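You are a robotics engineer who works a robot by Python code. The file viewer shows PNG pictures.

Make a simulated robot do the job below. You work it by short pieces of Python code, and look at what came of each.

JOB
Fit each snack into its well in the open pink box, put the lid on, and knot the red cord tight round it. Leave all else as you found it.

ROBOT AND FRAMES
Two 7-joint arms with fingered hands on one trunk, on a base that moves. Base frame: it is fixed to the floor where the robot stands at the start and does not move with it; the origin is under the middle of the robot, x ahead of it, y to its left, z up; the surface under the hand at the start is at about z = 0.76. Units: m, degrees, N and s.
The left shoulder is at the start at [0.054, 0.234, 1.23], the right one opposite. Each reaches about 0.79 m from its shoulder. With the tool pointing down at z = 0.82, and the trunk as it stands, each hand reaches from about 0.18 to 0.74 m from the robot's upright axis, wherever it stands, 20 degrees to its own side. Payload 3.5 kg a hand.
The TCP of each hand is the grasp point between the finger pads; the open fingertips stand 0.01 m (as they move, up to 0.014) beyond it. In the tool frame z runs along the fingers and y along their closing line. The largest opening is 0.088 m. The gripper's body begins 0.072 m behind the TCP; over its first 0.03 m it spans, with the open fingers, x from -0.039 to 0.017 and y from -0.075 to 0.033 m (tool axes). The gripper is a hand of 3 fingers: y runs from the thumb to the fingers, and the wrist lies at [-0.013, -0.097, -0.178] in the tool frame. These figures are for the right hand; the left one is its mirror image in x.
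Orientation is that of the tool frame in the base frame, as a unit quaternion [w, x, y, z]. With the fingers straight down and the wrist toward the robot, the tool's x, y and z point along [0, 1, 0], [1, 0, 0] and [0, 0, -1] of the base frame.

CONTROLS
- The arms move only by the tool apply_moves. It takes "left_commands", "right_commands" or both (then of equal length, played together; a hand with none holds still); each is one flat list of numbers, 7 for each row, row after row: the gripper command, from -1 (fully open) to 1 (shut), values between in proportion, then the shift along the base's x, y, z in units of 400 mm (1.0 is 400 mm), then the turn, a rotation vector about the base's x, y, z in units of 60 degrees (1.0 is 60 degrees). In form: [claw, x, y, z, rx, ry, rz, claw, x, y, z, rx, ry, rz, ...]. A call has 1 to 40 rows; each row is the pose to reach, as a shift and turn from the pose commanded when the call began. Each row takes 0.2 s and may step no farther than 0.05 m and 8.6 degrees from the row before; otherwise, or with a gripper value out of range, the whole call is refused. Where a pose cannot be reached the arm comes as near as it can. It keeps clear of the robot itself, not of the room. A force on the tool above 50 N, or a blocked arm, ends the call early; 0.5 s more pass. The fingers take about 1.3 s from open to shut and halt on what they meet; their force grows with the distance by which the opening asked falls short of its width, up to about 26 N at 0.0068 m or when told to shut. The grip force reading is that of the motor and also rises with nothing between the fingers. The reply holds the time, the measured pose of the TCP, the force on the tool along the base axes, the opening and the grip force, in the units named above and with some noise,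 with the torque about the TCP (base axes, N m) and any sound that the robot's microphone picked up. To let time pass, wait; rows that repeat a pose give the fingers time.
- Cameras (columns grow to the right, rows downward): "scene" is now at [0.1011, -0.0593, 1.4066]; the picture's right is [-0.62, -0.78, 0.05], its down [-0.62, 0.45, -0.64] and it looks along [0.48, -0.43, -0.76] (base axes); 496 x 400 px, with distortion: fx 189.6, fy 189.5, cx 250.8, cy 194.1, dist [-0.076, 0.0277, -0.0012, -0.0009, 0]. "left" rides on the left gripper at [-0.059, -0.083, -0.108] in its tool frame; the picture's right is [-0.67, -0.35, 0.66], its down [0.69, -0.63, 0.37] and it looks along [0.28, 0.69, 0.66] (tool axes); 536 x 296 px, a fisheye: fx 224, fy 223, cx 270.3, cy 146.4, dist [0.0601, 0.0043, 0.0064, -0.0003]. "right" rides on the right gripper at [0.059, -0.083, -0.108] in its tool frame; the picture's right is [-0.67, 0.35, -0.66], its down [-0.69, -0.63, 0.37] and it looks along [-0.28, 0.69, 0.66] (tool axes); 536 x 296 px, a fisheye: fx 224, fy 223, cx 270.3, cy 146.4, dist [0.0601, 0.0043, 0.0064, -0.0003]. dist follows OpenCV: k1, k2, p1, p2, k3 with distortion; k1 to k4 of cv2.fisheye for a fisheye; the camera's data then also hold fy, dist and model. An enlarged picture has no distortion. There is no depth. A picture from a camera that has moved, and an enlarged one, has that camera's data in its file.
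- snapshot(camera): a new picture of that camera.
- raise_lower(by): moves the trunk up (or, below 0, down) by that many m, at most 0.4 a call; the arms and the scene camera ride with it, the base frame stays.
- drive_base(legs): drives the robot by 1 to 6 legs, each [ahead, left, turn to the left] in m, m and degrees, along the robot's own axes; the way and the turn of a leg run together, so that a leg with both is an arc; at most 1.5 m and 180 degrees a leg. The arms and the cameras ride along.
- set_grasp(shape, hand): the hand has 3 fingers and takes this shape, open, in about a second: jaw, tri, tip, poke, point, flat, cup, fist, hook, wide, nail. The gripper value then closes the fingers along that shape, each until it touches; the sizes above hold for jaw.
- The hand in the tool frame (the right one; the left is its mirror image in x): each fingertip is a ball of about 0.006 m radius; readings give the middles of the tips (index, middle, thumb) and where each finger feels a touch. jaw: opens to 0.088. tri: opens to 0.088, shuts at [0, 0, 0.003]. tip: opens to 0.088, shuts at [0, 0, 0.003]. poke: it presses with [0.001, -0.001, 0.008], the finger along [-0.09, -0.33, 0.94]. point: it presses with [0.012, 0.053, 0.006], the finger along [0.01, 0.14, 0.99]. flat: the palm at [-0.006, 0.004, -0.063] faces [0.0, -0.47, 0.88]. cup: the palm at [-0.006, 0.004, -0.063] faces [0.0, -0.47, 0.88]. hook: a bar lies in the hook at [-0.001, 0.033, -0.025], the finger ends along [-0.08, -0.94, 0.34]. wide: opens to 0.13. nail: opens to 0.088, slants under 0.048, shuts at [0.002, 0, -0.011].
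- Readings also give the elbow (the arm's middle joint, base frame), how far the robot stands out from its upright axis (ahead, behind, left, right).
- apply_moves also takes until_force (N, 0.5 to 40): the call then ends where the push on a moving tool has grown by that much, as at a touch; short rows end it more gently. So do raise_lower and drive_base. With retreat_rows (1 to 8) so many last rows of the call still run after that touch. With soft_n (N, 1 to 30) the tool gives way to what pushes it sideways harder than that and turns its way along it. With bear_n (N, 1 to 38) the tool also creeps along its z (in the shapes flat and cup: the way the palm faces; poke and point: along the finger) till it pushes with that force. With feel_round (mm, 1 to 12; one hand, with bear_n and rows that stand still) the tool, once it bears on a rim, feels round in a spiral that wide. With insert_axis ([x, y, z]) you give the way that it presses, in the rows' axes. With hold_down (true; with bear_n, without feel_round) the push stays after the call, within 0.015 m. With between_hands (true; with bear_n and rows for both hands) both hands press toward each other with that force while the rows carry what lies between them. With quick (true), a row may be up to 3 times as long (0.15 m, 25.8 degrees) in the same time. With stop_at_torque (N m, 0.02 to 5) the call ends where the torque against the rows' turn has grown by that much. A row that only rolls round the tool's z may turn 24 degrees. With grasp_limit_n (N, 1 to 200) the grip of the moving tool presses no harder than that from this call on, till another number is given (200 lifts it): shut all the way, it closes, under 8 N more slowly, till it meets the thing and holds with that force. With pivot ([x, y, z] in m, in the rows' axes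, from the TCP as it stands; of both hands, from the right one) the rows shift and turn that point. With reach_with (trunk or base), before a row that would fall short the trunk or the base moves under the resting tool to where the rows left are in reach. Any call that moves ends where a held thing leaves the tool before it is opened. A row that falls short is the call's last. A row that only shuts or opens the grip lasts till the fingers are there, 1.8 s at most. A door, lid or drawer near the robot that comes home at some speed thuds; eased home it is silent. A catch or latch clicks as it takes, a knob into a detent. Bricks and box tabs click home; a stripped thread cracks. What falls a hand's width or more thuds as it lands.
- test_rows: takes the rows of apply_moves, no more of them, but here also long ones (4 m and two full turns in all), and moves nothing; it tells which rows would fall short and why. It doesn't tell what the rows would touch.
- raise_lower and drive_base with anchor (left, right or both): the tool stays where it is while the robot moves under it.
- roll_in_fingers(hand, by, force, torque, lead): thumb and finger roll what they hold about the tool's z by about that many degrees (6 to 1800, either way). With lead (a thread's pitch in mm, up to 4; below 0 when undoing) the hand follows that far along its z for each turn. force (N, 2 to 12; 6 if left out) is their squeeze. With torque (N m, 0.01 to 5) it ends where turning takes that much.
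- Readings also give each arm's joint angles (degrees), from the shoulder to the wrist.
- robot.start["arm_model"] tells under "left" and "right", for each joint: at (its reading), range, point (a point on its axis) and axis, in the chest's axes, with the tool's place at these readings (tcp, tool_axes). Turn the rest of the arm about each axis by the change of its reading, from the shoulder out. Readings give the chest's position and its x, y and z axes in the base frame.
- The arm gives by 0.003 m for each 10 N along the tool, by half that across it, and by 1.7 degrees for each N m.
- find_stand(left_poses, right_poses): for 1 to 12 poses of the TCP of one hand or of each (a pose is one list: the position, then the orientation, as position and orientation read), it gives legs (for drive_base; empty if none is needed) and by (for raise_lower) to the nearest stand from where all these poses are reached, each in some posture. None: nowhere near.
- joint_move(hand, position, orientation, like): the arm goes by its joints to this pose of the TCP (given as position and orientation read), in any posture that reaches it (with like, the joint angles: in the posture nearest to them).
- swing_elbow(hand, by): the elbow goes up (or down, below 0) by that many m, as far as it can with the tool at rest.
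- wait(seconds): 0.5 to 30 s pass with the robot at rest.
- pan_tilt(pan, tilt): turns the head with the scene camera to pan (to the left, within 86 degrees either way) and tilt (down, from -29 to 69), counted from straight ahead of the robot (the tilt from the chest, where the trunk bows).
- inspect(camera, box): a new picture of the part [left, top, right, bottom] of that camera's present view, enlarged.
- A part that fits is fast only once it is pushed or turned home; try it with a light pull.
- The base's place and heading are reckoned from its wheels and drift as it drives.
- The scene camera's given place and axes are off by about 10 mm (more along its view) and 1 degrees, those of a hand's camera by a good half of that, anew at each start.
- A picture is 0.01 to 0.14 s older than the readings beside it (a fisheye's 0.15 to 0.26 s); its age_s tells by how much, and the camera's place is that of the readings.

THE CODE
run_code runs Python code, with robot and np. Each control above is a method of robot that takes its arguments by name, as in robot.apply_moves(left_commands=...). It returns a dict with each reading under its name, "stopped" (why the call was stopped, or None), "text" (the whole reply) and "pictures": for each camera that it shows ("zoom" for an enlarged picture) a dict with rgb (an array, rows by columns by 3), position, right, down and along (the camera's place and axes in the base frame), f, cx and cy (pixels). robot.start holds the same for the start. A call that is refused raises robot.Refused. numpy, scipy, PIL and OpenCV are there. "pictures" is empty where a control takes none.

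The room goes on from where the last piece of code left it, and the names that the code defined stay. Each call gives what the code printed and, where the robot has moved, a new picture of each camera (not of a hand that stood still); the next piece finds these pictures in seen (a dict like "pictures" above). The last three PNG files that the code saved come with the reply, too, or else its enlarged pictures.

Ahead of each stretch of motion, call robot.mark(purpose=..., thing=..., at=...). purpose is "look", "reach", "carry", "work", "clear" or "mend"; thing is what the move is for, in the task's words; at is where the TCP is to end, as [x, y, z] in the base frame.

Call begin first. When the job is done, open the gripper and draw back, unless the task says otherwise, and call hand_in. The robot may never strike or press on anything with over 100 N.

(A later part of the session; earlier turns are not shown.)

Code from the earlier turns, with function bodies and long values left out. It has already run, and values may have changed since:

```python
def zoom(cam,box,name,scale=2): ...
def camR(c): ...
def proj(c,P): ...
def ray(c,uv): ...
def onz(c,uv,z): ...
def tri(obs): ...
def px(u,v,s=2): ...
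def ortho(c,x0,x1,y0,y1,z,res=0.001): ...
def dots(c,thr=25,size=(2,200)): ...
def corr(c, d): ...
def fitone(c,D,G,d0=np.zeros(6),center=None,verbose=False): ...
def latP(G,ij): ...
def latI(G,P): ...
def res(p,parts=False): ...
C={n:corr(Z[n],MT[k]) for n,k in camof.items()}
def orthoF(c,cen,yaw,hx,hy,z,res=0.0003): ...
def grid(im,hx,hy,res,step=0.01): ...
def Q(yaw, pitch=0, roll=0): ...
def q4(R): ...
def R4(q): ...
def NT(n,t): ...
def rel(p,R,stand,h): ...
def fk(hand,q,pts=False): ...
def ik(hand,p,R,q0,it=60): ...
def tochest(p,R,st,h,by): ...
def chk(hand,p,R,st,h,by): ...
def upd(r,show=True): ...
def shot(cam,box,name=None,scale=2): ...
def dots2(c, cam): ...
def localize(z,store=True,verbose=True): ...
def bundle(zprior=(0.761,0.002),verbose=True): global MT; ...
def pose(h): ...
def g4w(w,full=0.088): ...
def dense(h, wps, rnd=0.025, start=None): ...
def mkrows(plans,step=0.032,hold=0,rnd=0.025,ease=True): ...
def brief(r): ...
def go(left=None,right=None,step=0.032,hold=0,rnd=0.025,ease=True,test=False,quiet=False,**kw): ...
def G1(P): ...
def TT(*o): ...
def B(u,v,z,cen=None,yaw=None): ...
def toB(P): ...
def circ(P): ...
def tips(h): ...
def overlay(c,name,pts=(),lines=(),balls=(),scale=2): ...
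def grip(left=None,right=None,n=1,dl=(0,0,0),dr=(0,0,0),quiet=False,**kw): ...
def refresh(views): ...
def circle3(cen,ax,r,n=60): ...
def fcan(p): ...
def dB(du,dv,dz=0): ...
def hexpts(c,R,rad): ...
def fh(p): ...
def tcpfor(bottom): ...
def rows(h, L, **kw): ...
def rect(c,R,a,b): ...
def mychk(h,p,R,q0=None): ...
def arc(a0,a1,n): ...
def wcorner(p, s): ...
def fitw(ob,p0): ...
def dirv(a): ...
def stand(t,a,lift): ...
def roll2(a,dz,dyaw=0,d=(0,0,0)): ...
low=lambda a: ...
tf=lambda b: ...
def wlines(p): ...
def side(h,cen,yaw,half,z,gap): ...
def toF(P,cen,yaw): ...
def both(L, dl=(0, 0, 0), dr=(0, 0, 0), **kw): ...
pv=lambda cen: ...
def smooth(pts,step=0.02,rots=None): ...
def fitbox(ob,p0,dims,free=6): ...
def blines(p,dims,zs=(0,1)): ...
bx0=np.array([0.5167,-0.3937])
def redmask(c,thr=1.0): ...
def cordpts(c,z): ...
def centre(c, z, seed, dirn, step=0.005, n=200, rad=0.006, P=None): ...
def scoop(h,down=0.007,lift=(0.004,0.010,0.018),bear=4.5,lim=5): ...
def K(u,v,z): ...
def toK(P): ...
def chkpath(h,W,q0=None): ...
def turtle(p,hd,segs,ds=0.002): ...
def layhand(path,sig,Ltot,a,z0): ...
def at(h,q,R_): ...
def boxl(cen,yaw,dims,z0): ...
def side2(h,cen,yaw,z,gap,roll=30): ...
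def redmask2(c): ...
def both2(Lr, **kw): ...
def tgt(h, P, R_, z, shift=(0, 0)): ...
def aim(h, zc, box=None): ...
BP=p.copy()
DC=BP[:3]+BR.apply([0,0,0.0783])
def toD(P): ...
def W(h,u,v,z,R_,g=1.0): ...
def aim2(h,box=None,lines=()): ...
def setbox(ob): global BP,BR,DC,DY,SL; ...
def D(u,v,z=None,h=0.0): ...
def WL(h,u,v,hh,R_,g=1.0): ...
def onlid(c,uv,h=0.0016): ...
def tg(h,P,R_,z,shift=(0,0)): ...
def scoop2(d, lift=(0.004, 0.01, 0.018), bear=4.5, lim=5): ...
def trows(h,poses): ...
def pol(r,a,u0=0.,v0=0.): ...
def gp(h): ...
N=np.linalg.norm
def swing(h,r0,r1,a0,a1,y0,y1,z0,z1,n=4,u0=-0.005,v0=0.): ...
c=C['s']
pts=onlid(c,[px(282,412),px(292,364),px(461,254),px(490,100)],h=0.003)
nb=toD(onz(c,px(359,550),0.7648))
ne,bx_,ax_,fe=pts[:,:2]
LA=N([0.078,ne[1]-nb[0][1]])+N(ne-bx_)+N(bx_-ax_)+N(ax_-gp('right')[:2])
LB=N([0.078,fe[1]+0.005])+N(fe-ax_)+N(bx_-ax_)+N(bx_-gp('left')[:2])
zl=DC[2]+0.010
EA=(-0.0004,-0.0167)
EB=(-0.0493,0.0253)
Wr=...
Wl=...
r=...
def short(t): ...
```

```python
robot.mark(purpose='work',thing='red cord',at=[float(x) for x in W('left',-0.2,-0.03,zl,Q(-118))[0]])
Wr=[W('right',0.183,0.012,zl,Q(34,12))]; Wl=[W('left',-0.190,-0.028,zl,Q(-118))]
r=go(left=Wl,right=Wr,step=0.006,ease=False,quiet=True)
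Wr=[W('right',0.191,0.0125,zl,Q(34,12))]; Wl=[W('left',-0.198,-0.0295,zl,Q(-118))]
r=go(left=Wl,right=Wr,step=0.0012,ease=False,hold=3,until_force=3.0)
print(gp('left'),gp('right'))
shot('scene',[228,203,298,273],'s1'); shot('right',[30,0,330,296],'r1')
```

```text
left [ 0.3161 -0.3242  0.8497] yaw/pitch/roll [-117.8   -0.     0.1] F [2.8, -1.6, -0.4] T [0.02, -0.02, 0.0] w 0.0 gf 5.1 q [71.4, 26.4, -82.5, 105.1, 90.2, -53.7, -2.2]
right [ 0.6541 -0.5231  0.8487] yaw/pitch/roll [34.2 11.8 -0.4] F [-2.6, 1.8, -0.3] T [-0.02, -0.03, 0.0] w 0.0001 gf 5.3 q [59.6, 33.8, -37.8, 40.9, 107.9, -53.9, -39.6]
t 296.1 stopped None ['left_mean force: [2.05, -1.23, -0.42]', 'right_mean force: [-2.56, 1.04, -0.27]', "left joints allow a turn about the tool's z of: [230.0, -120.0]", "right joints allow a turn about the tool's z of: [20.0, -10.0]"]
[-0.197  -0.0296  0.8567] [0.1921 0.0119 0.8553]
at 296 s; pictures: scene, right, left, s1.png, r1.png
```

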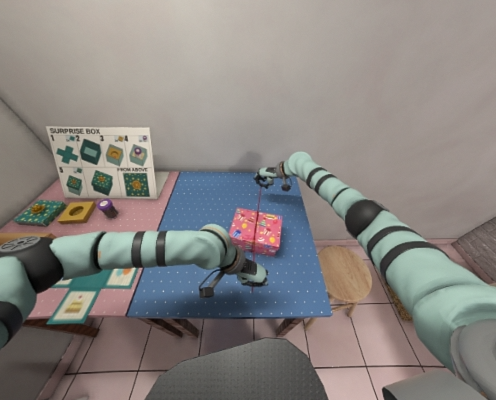

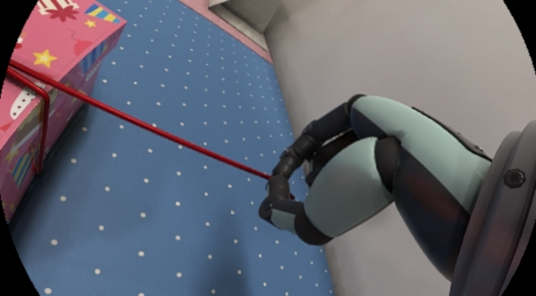

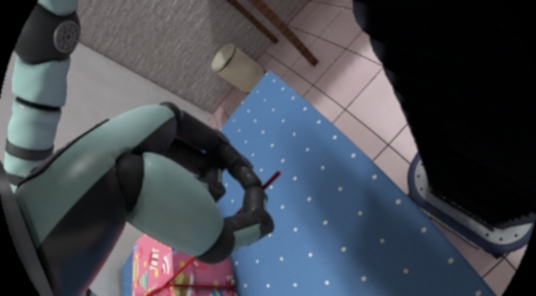

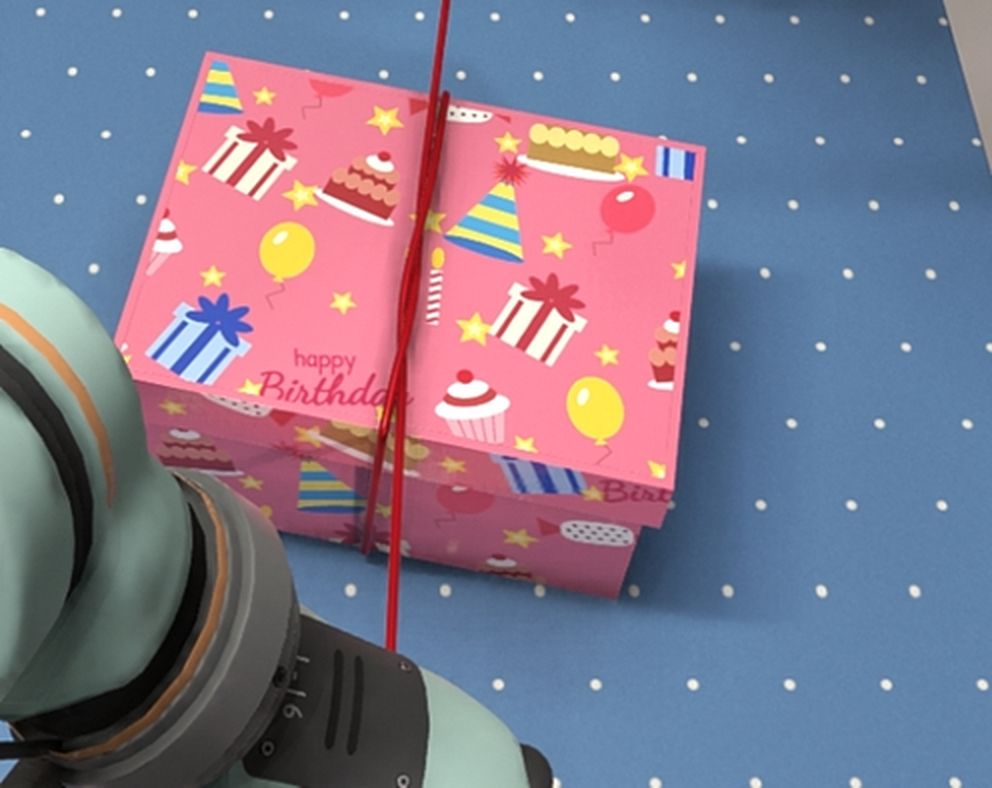

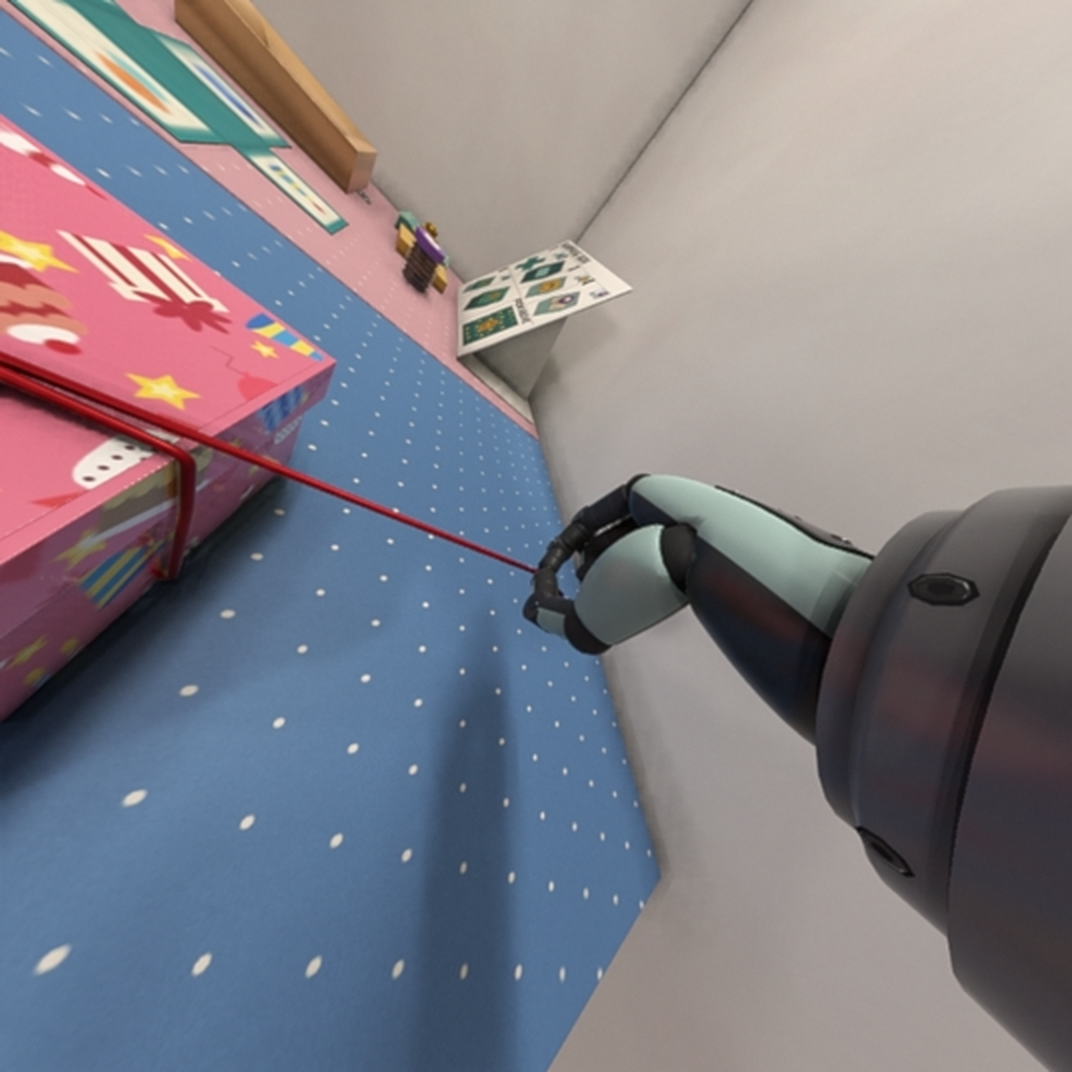

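```python
refresh([('s','scene',[140,165,340,320],[228,203,298,273])]); c=C['s']
setbox([('s',(1,1,1),206,52),('s',(1,-1,1),706,147),('s',(-1,-1,1),673,487),('s',(-1,1,1),108,373)])
print(gp('left'),gp('right'),N(BP[:2]-bx0[:2]))
rA,rB=N(gp('right')[:2]),N(gp('left')[:2])
def fold(h,al,incl,r0=None,L=None,slack=None):
    s=1 if h=='right' else -1; r0=r0 or (rA if s>0 else rB)
    L=L or np.interp(al,[0,20,40,65,90,130],[0.12,0.11,0.085,0.07,0.062,0.055])
    sl=np.interp(al,[0,20,40,130],[0.001,0.004,0.007,0.007]) if slack is None else slack
    d=np.interp(al,[0,40,130],[0,0.010,0.008]); l=r0-L/2-sl; a=np.radians(al); e=d+l*np.sin(a); i=np.radians(incl)
    return s*(L/2+l*np.cos(a)),-s*e*np.cos(i),DC[2]+0.003+e*np.sin(i)
Wr=[W('right',*fold('right',a,i),Q(y,p)) for a,i,y,p in((15,75,32,10),(30,60,28,7),(50,52,24,3),(70,48,20,0))]
Wl=[W('left',*fold('left',a,i),Q(y,p)) for a,i,y,p in((15,90,-120,0),(30,62,-120,0),(50,52,-116,0),(70,48,-108,0))]
print([np.round(toD(w[0])[0],3) for w in Wr+Wl])
print(short(trows('left',[w[:2] for w in Wl+[W('left',*fold('left',a,45),Q(y,p)) for a,y,p in((90,-90,0),(110,-70,3),(130,-50,5))]+[W('left',0.115,0.03,DC[2]+0.02,Q(-40,12))]])))
r=go(left=Wl,right=Wr,step=0.018,test=True)
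if 'short' not in r['text']:
    robot.mark(purpose='work',thing='red cord',at=[float(x) for x in Wr[-1][0]])
    r=go(left=Wl,right=Wr,step=0.018,hold=2,rnd=0.01)
    shot('scene',[215,190,305,280],'s1'); shot('scene',[243,213,283,253],'s2')
```

```text
scene dots 278 274 rms 0.12 shift [0.0006 0.    ]
res mm 0.27 0.46 origin [ 0.4922 -0.4201  0.7633] ypr [-35.9058   0.1115   2.0259]
lid centre [ 0.4907 -0.4224  0.8416] slope 0.0354
[-0.2011 -0.0221  0.8567] [0.1887 0.0127 0.8553] 0.03600597679306453
[array([ 0.184, -0.008,  0.874]), array([ 0.168, -0.037,  0.903]), array([ 0.134, -0.073,  0.931]), array([ 0.087, -0.1  ,  0.948]), array([-0.192, -0.001,  0.878]), array([-0.175,  0.037,  0.91 ]), array([-0.138,  0.079,  0.939]), array([-0.087,  0.107,  0.957])]
every row is in reach
15 rows: every row is in reach
left fingertips at the last pose, as now bent (base frame): [[0.479, -0.287, 0.967], [0.49, -0.285, 1.005], [0.483, -0.278, 0.968]]
right fingertips at the last pose, as now bent (base frame): [[0.504, -0.549, 0.959], [0.502, -0.562, 0.997], [0.495, -0.554, 0.96]]
left [ 0.4825 -0.2829  0.957 ] yaw/pitch/roll [-108.3   -0.     0. ] F [0.3, 0.7, 0.2] T [0.03, -0.02, 0.0] w 0.0 gf 5.3 q [80.8, 39.2, -71.1, 90.7, 121.3, -65.4, -18.6]
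right [ 0.5015 -0.5546  0.9512] yaw/pitch/roll [20.   0.1  0.2] F [-0.5, -1.2, 0.2] T [0.0, 0.0, 0.01] w 0.0001 gf 5.6 q [51.8, 72.4, -46.9, 101.5, 92.8, -60.2, 24.3]
t 299.6 stopped None ['left_mean force: [0.16, -0.37, -0.5]', 'right_mean force: [0.18, -0.37, -0.09]', "left joints allow a turn about the tool's z of: [80.0, -150.0]", "right joints allow a turn about the tool's z of: [100.0, -110.0]"]
at 300 s; pictures: scene, right, left, s1.png, s2.png
```

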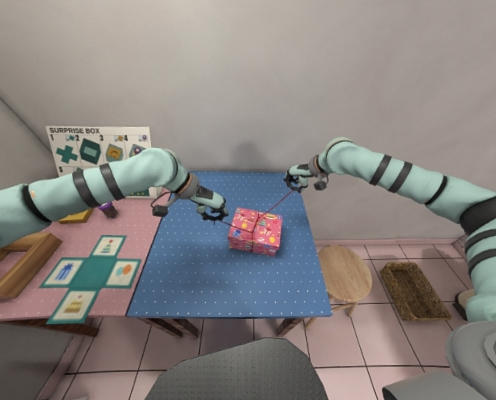

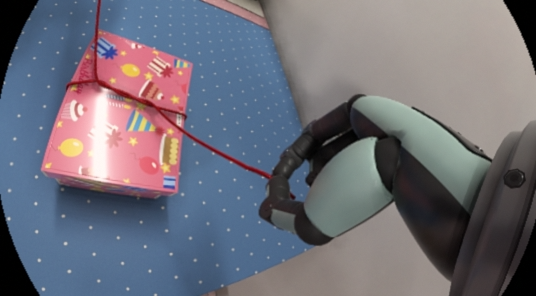

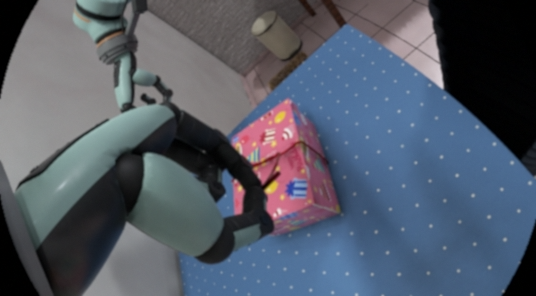

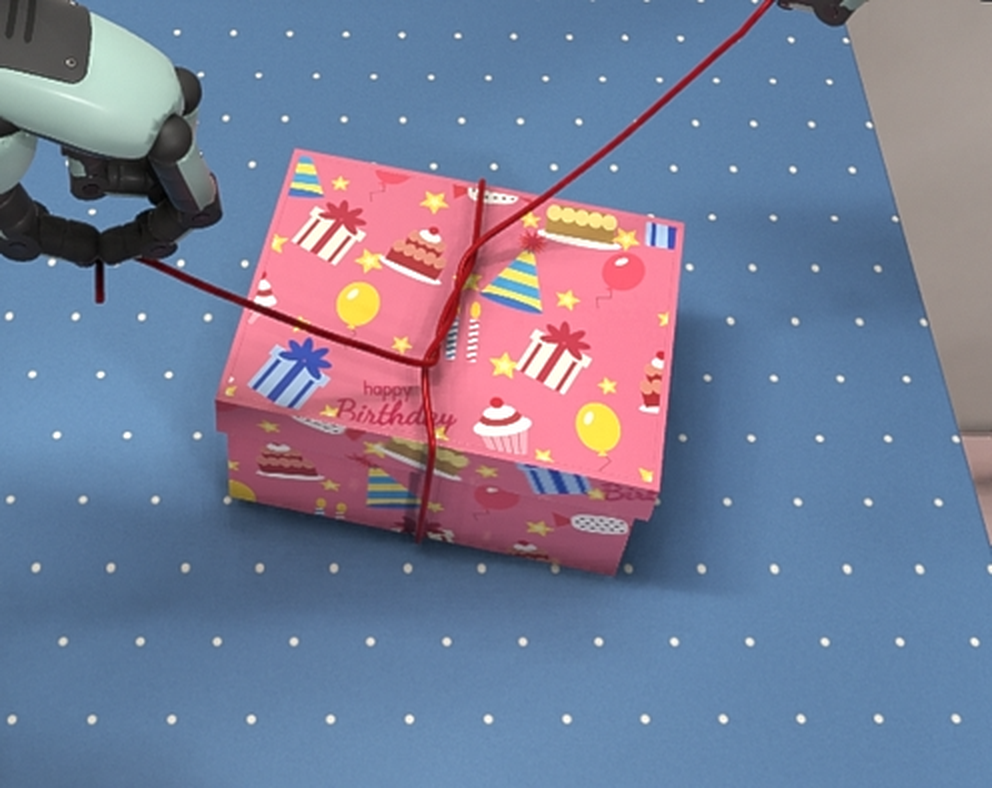

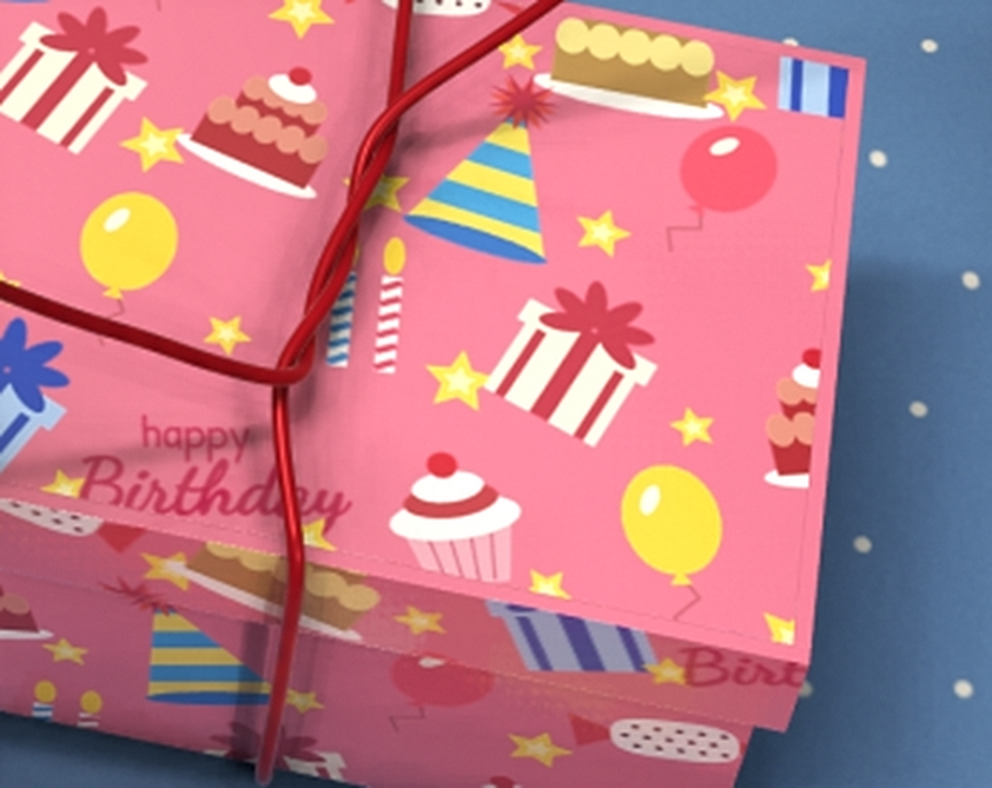

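```python
refresh([('s','scene',[140,165,340,320],[228,203,298,273]),('r','right',[30,0,330,296],[35,20,215,200]),('l','left',[150,0,480,296],[230,95,360,240])])
overlay(C['s'],'s3',lines=[np.array([D(a*0.063,b*0.084) for a,b in((1,1),(1,-1),(-1,-1),(-1,1),(1,1))])]); overlay(C['r'],'r2'); overlay(C['l'],'l2')
```

```text
scene dots 308 306 rms 0.13 shift [ 0.0006 -0.0001]
right dots 144 141 rms 0.17 shift [-0.0016 -0.0006]
left dots 165 165 rms 0.17 shift [-0.0008 -0.0014]
at 300 s; pictures: s3.png, r2.png, l2.png
```

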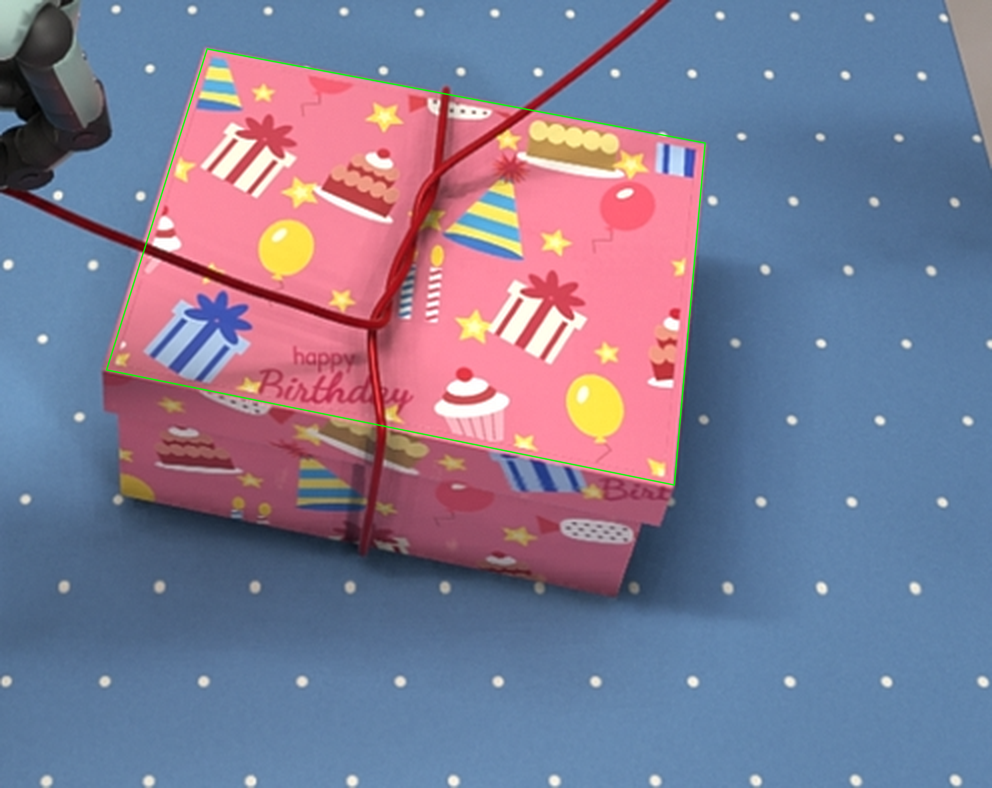

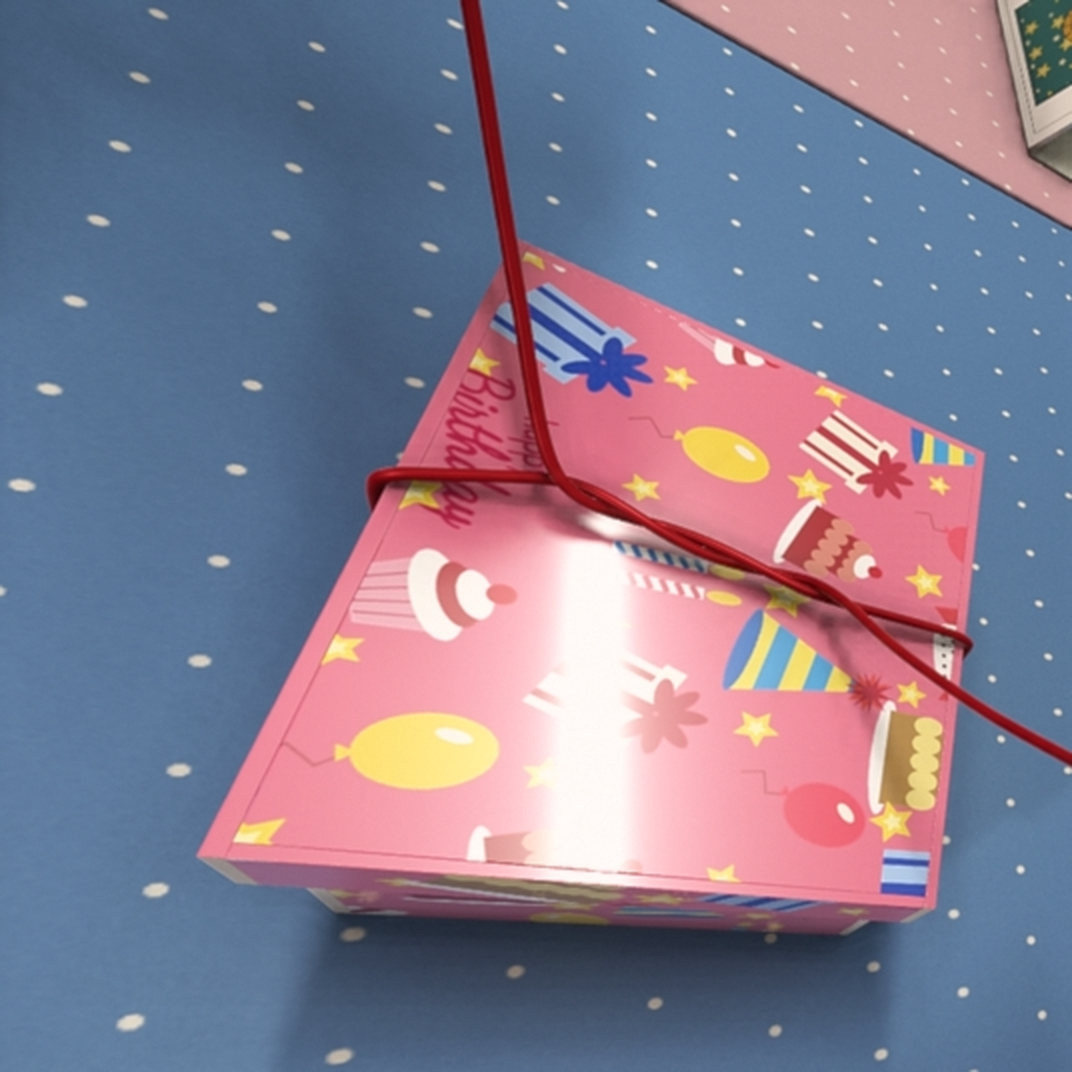

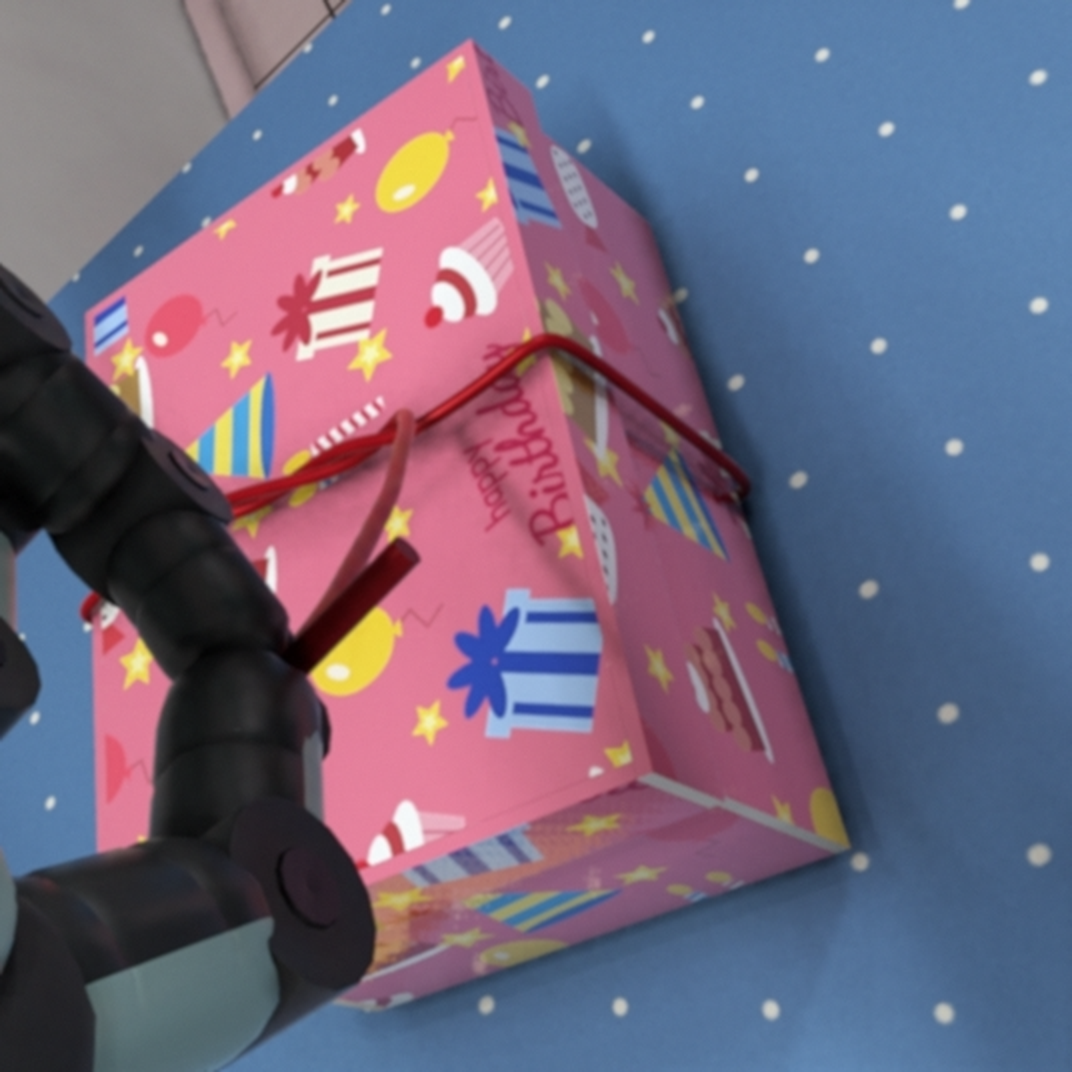

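```python
setbox([('s',(1,1,1),206,49),('s',(1,-1,1),706,143),('s',(-1,-1,1),674,485),('s',(-1,1,1),106,370),('r',(1,-1,1),936,906),('r',(1,1,1),985,453),('r',(-1,-1,1),197,855),('r',(-1,1,1),521,241),('l',(-1,-1,1),472,40),('l',(-1,1,1),650,774)])
for o in ((('s',372,325),('r',556,478),('l',405,418)),(('s',440,171),('r',848,603))):
    t=TT(*o); P=t[0] if isinstance(t,tuple) else t; print(t, toD(P)-[0,0,DC[2]])
print(gp('left'),gp('right'))
```

```text
res mm 0.53 1.36 origin [ 0.4914 -0.4193  0.7658] ypr [-36.3039  -0.2414   1.7674]
lid centre [ 0.4897 -0.421   0.8441] slope 0.0309
(array([ 0.4642, -0.3924,  0.8555]), [0.0005, 0.0004, 0.0003]) [[-0.0375  0.008   0.0114]]
(array([ 0.5105, -0.4374,  0.8514]), [0.0011, 0.0011]) [[ 0.0264 -0.0009  0.0073]]
[-0.0898  0.1074  0.964 ] [ 0.0864 -0.1004  0.9582]
at 300 s; pictures: none, as the robot has not moved
```

```python
rA,rB=0.189,0.202
Wr=[W('right',*fold('right',a,i,L=L,slack=0.0055),Q(y,p)) for a,i,y,p,L in((90,46,16,0,0.054),(110,46,12,0,0.050),(130,46,10,0,0.046))]
Wl=[W('left',*fold('left',a,i,L=L,slack=0.009),Q(y,p)) for a,i,y,p,L in((90,46,-92,0,0.062),(110,44,-72,3,0.052),(130,42,-52,6,0.046))]
print([np.round(toD(w[0])[0],3) for w in Wr+Wl])
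r=go(left=Wl,right=Wr,step=0.018,test=True)
if 'short' not in r['text']:
    robot.mark(purpose='work',thing='red cord',at=[float(x) for x in Wl[-1][0]])
    r=go(left=Wl,right=Wr,step=0.018,hold=2,rnd=0.01)
    refresh([('s','scene',[140,165,340,320],[222,195,302,275]),('r','right',[30,0,330,296],[90,0,330,240]),('l','left',[150,0,480,296],[150,0,480,296])])
    overlay(C['s'],'s3',lines=[np.array([D(a*0.063,b*0.084) for a,b in((1,1),(1,-1),(-1,-1),(-1,1),(1,1))])]); overlay(C['r'],'r2'); overlay(C['l'],'l2')
```

```text
[array([ 0.029, -0.115,  0.959]), array([-0.027, -0.11 ,  0.953]), array([-0.078, -0.092,  0.934]), array([-0.029,  0.119,  0.963]), array([0.033, 0.12 , 0.955]), array([0.088, 0.104, 0.933])]
19 rows: every row is in reach
left fingertips at the last pose, as now bent (base frame): [[0.622, -0.395, 0.943], [0.624, -0.381, 0.98], [0.617, -0.387, 0.943]]
right fingertips at the last pose, as now bent (base frame): [[0.376, -0.444, 0.942], [0.372, -0.455, 0.98], [0.367, -0.447, 0.943]]
left [ 0.6226 -0.3912  0.9327] yaw/pitch/roll [-52.    5.7   0.1] F [-0.3, -0.5, 0.4] T [0.0, 0.01, -0.02] w 0.0 gf 5.0 q [91.5, 17.8, -86.3, 56.7, 85.7, -42.0, 38.3]
right [ 0.3727 -0.4477  0.9337] yaw/pitch/roll [10.   0.1  0.2] F [0.2, -0.1, -0.5] T [0.0, 0.01, 0.01] w 0.0001 gf 4.5 q [42.6, 76.1, -49.0, 140.0, 64.8, -76.5, 78.9]
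t 304.0 stopped None ['left_mean force: [-0.09, -0.14, 0.37]', 'right_mean force: [0.19, 0.27, -0.19]', "left joints allow a turn about the tool's z of: [30.0, -70.0]", "right joints allow a turn about the tool's z of: [50.0, -300.0]"]
scene dots 327 322 rms 0.13 shift [ 0.0005 -0.0001]
right dots 149 148 rms 0.19 shift [-0.0018 -0.0004]
left dots 152 151 rms 0.17 shift [ 0.0016 -0.0011]
at 304 s; pictures: scene, right, left, s3.png, r2.png, l2.png
```

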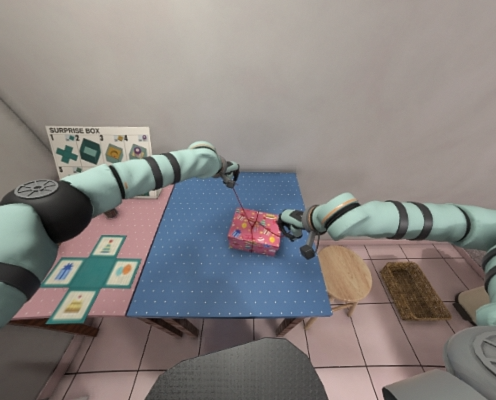

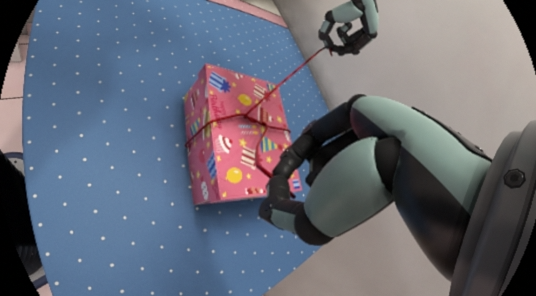

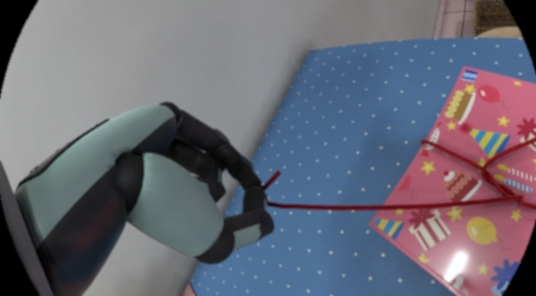

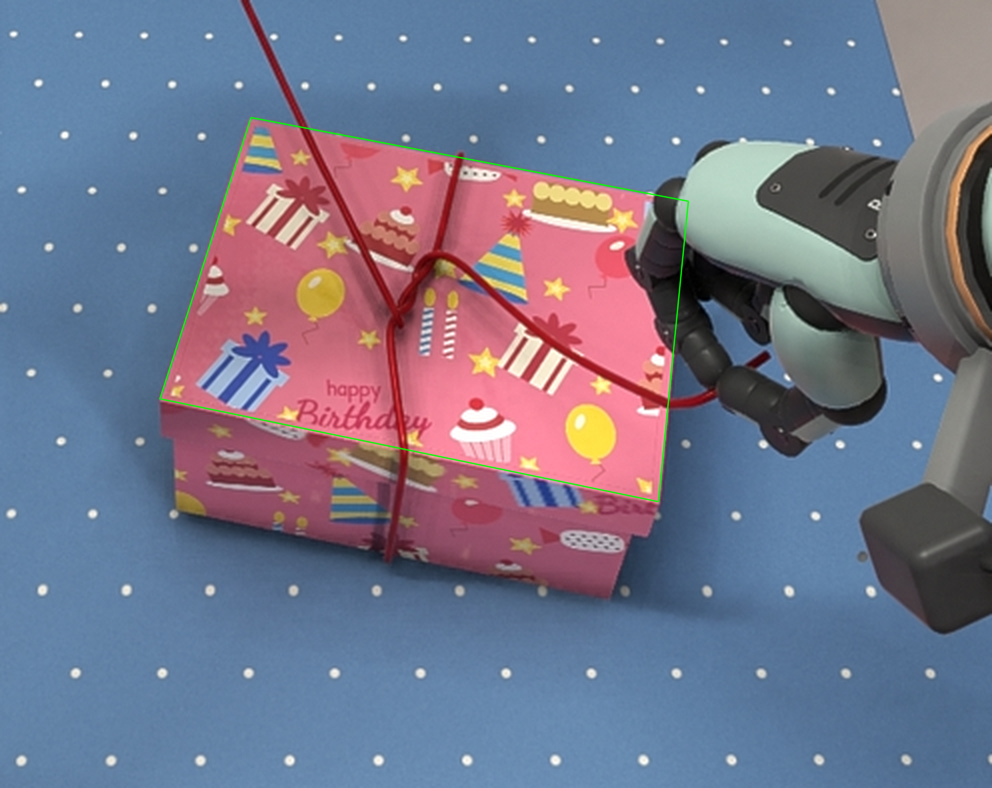

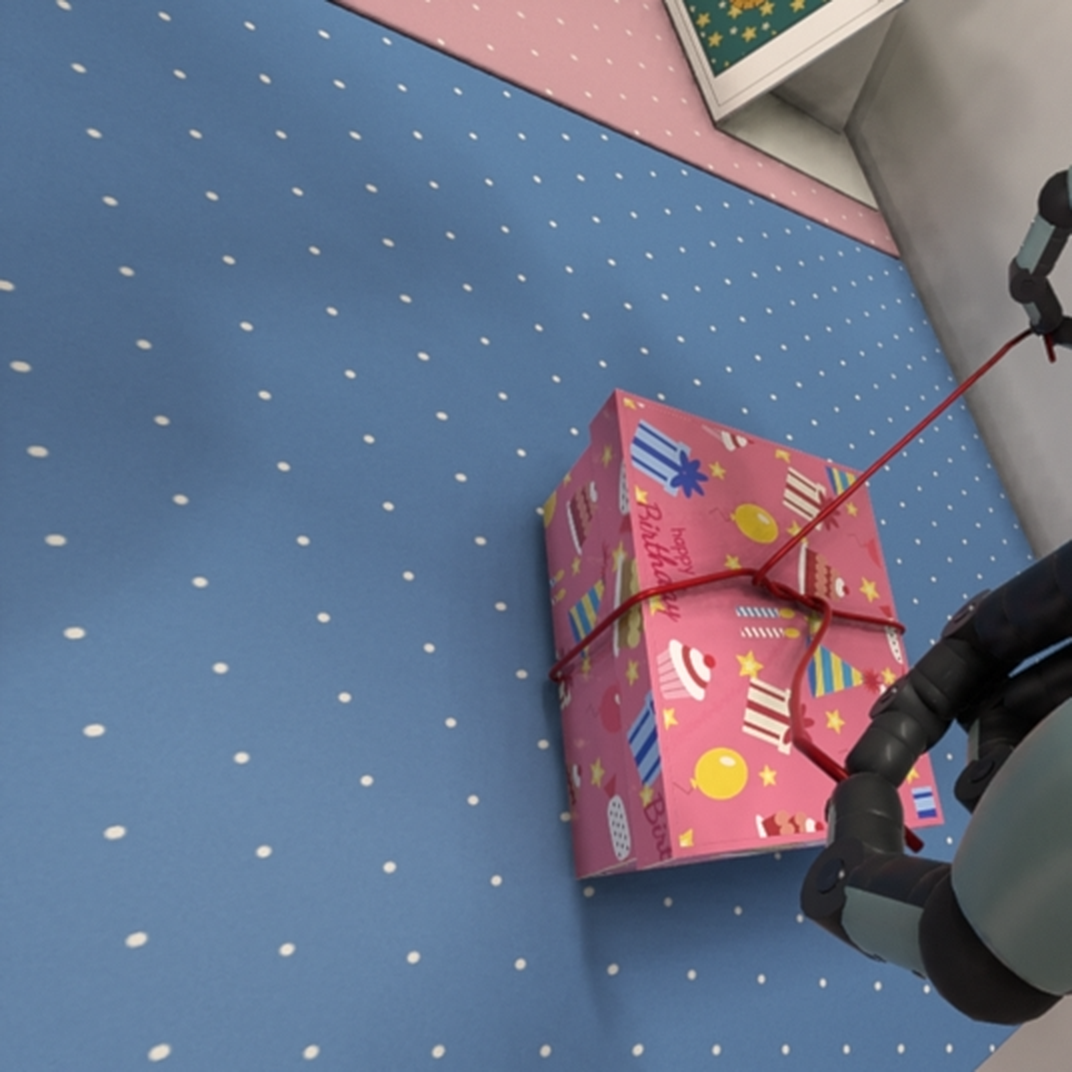

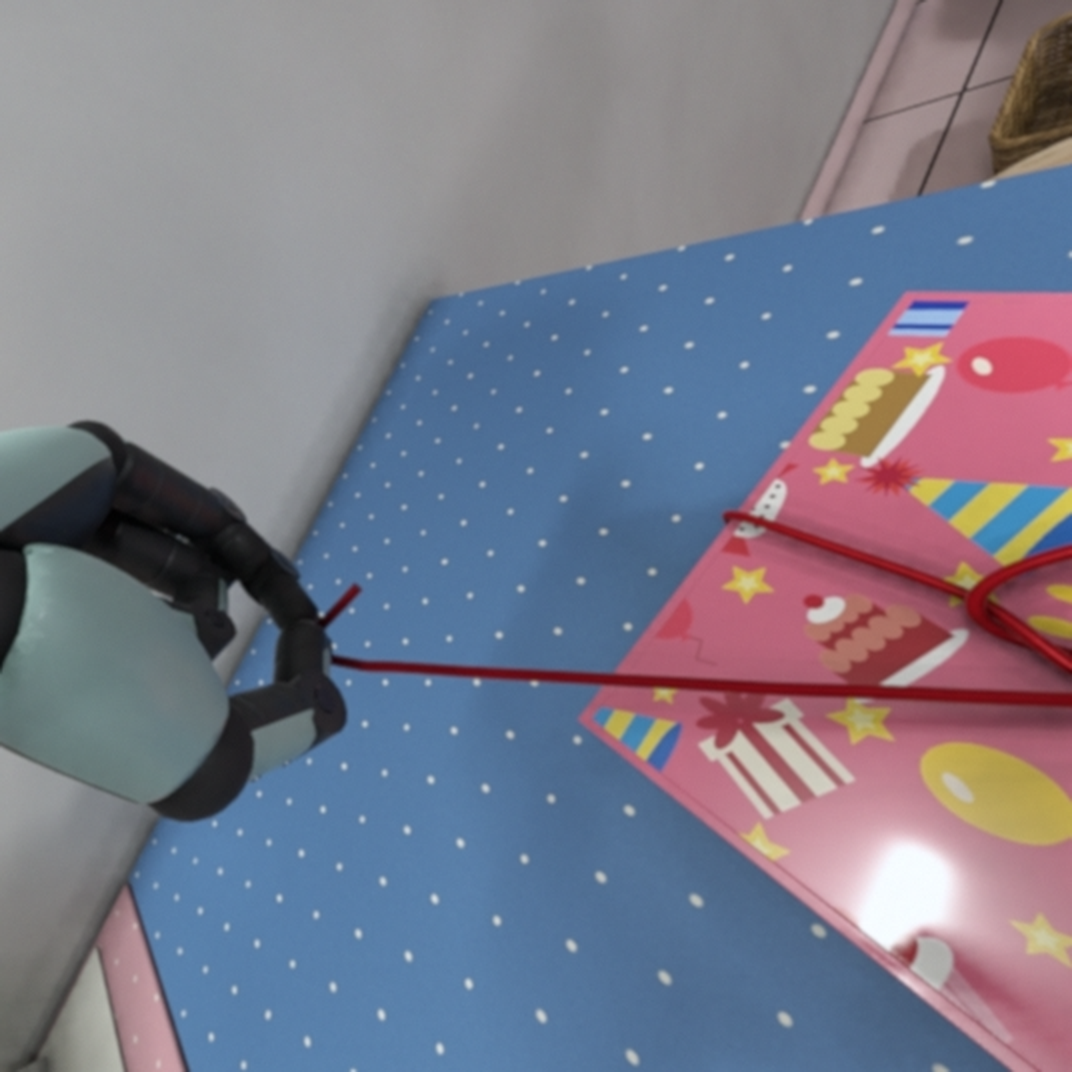

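```python
for o in ((('s',396,320),('r',760,577)),(('s',436,256),('r',827,604),('l',975,598))):
    t=TT(*o); print(t, toD(t[0])-[0,0,DC[2]])
for u,y,p in ((0.135,-35,15),(0.135,-25,20),(0.125,-35,15)):
    Wl=[WL('left',0.118,0.07,0.06,Q(-45,10)),WL('left',u,0.026,0.012,Q(y,p))]
    print(u,y,p,short(trows('left',[w[:2] for w in Wl]))); chkpath('left',Wl)
```

```text
(array([ 0.4815, -0.4005,  0.8526]), [0.0007, 0.0007]) [[-0.0188  0.0117  0.0085]]
(array([ 0.5001, -0.4236,  0.8536]), [0.0013, 0.0017, 0.0019]) [[0.0099 0.0041 0.0095]]
0.135 -35 15 left hand would fall short: row 2 (row 2: the arm is stretched; short by 0.021 m and 3.0 degrees; the last pose is in reach with the trunk moved by -0.1 m; with reach_with the robot looks for a place from which the rows are in rea
left [0.133 0.052 0.9  ] err 0.0 q [ 90.   4. -88.  38.  77. -36.  45.] elb [ 0.398 -0.104  1.136]
left [0.144 0.006 0.85 ] err 0.012 q [ 85. -16. -93.  11.  62. -28.  60.] elb [ 0.327 -0.172  1.094]
0.135 -25 20 left hand would fall short: row 2 (row 2: the arm is stretched; short by 0.019 m and 6.0 degrees; the last pose is in reach with the trunk moved by -0.1 m; with reach_with the robot looks for a place from which the rows are in rea
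left [0.133 0.052 0.9  ] err 0.0 q [ 90.   4. -88.  38.  77. -36.  45.] elb [ 0.398 -0.104  1.136]
left [0.144 0.007 0.851] err 0.0122 q [ 84. -19. -95.  11.  44. -35.  88.] elb [ 0.315 -0.178  1.088]
0.125 -35 15 left hand would fall short: row 2 (row 2: the arm is stretched; short by 0.006 m and 1.0 degrees; the last pose is in reach with the trunk moved by -0.1 m; with reach_with the robot looks for a place from which the rows are in rea
left [0.133 0.052 0.9  ] err 0.0 q [ 90.   4. -88.  38.  77. -36.  45.] elb [ 0.398 -0.104  1.136]
left [0.134 0.008 0.85 ] err 0.0037 q [ 85. -17. -93.  11.  63. -29.  60.] elb [ 0.326 -0.173  1.093]
at 304 s; pictures: scene
```

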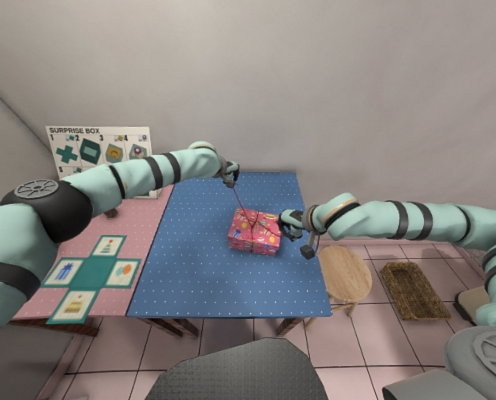

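```python
Wl=[WL('left',0.102,0.045,0.112,Q(-44,8)),WL('left',0.110,0.034,0.085,Q(-40,12)),WL('left',0.113,0.032,0.045,Q(-38,14))]
r=go(left=Wl,step=0.016,test=True)
def look3(sb=[222,195,302,275],rb=[150,30,330,210],lb=[300,60,536,296]):
    refresh([('s','scene',[140,165,340,320],sb),('r','right',[30,0,330,296],rb),('l','left',[150,0,480,296],lb)])
    overlay(C['s'],'s3',lines=[np.array([D(a*0.063,b*0.084) for a,b in((1,1),(1,-1),(-1,-1),(-1,1),(1,1))])]); overlay(C['r'],'r2'); overlay(C['l'],'l2')
if 'short' not in r['text']:
    robot.mark(purpose='work',thing='red cord',at=[float(x) for x in Wl[-1][0]])
    r=go(left=Wl,step=0.016,hold=1,rnd=0.015)
    look3()
```

```text
11 rows: every row is in reach
left fingertips at the last pose, as now bent (base frame): [[0.602, -0.465, 0.894], [0.597, -0.448, 0.929], [0.596, -0.459, 0.893]]
left [ 0.603  -0.4615  0.884 ] yaw/pitch/roll [-38.2  14.   -0. ] F [0.1, 0.7, 0.1] T [-0.04, 0.0, 0.0] w 0.0 gf 5.3 q [89.8, 0.2, -93.5, 42.5, 56.6, -39.5, 76.7]
right [ 0.3725 -0.4478  0.9335] yaw/pitch/roll [10.   0.1  0.2] F [0.7, 0.5, -0.1] T [-0.02, 0.01, 0.0] w 0.0001 gf 5.2 q [42.7, 76.0, -49.0, 140.0, 64.9, -76.6, 79.0]
t 306.5 stopped None ["left joints allow a turn about the tool's z of: [10.0, -30.0]"]
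scene dots 238 234 rms 0.13 shift [ 0.0005 -0.0001]
right dots 157 157 rms 0.18 shift [-0.0001  0.0003]
left dots 127 122 rms 0.16 shift [0.0042 0.0003]
at 307 s; pictures: scene, left, s3.png, r2.png, l2.png
```

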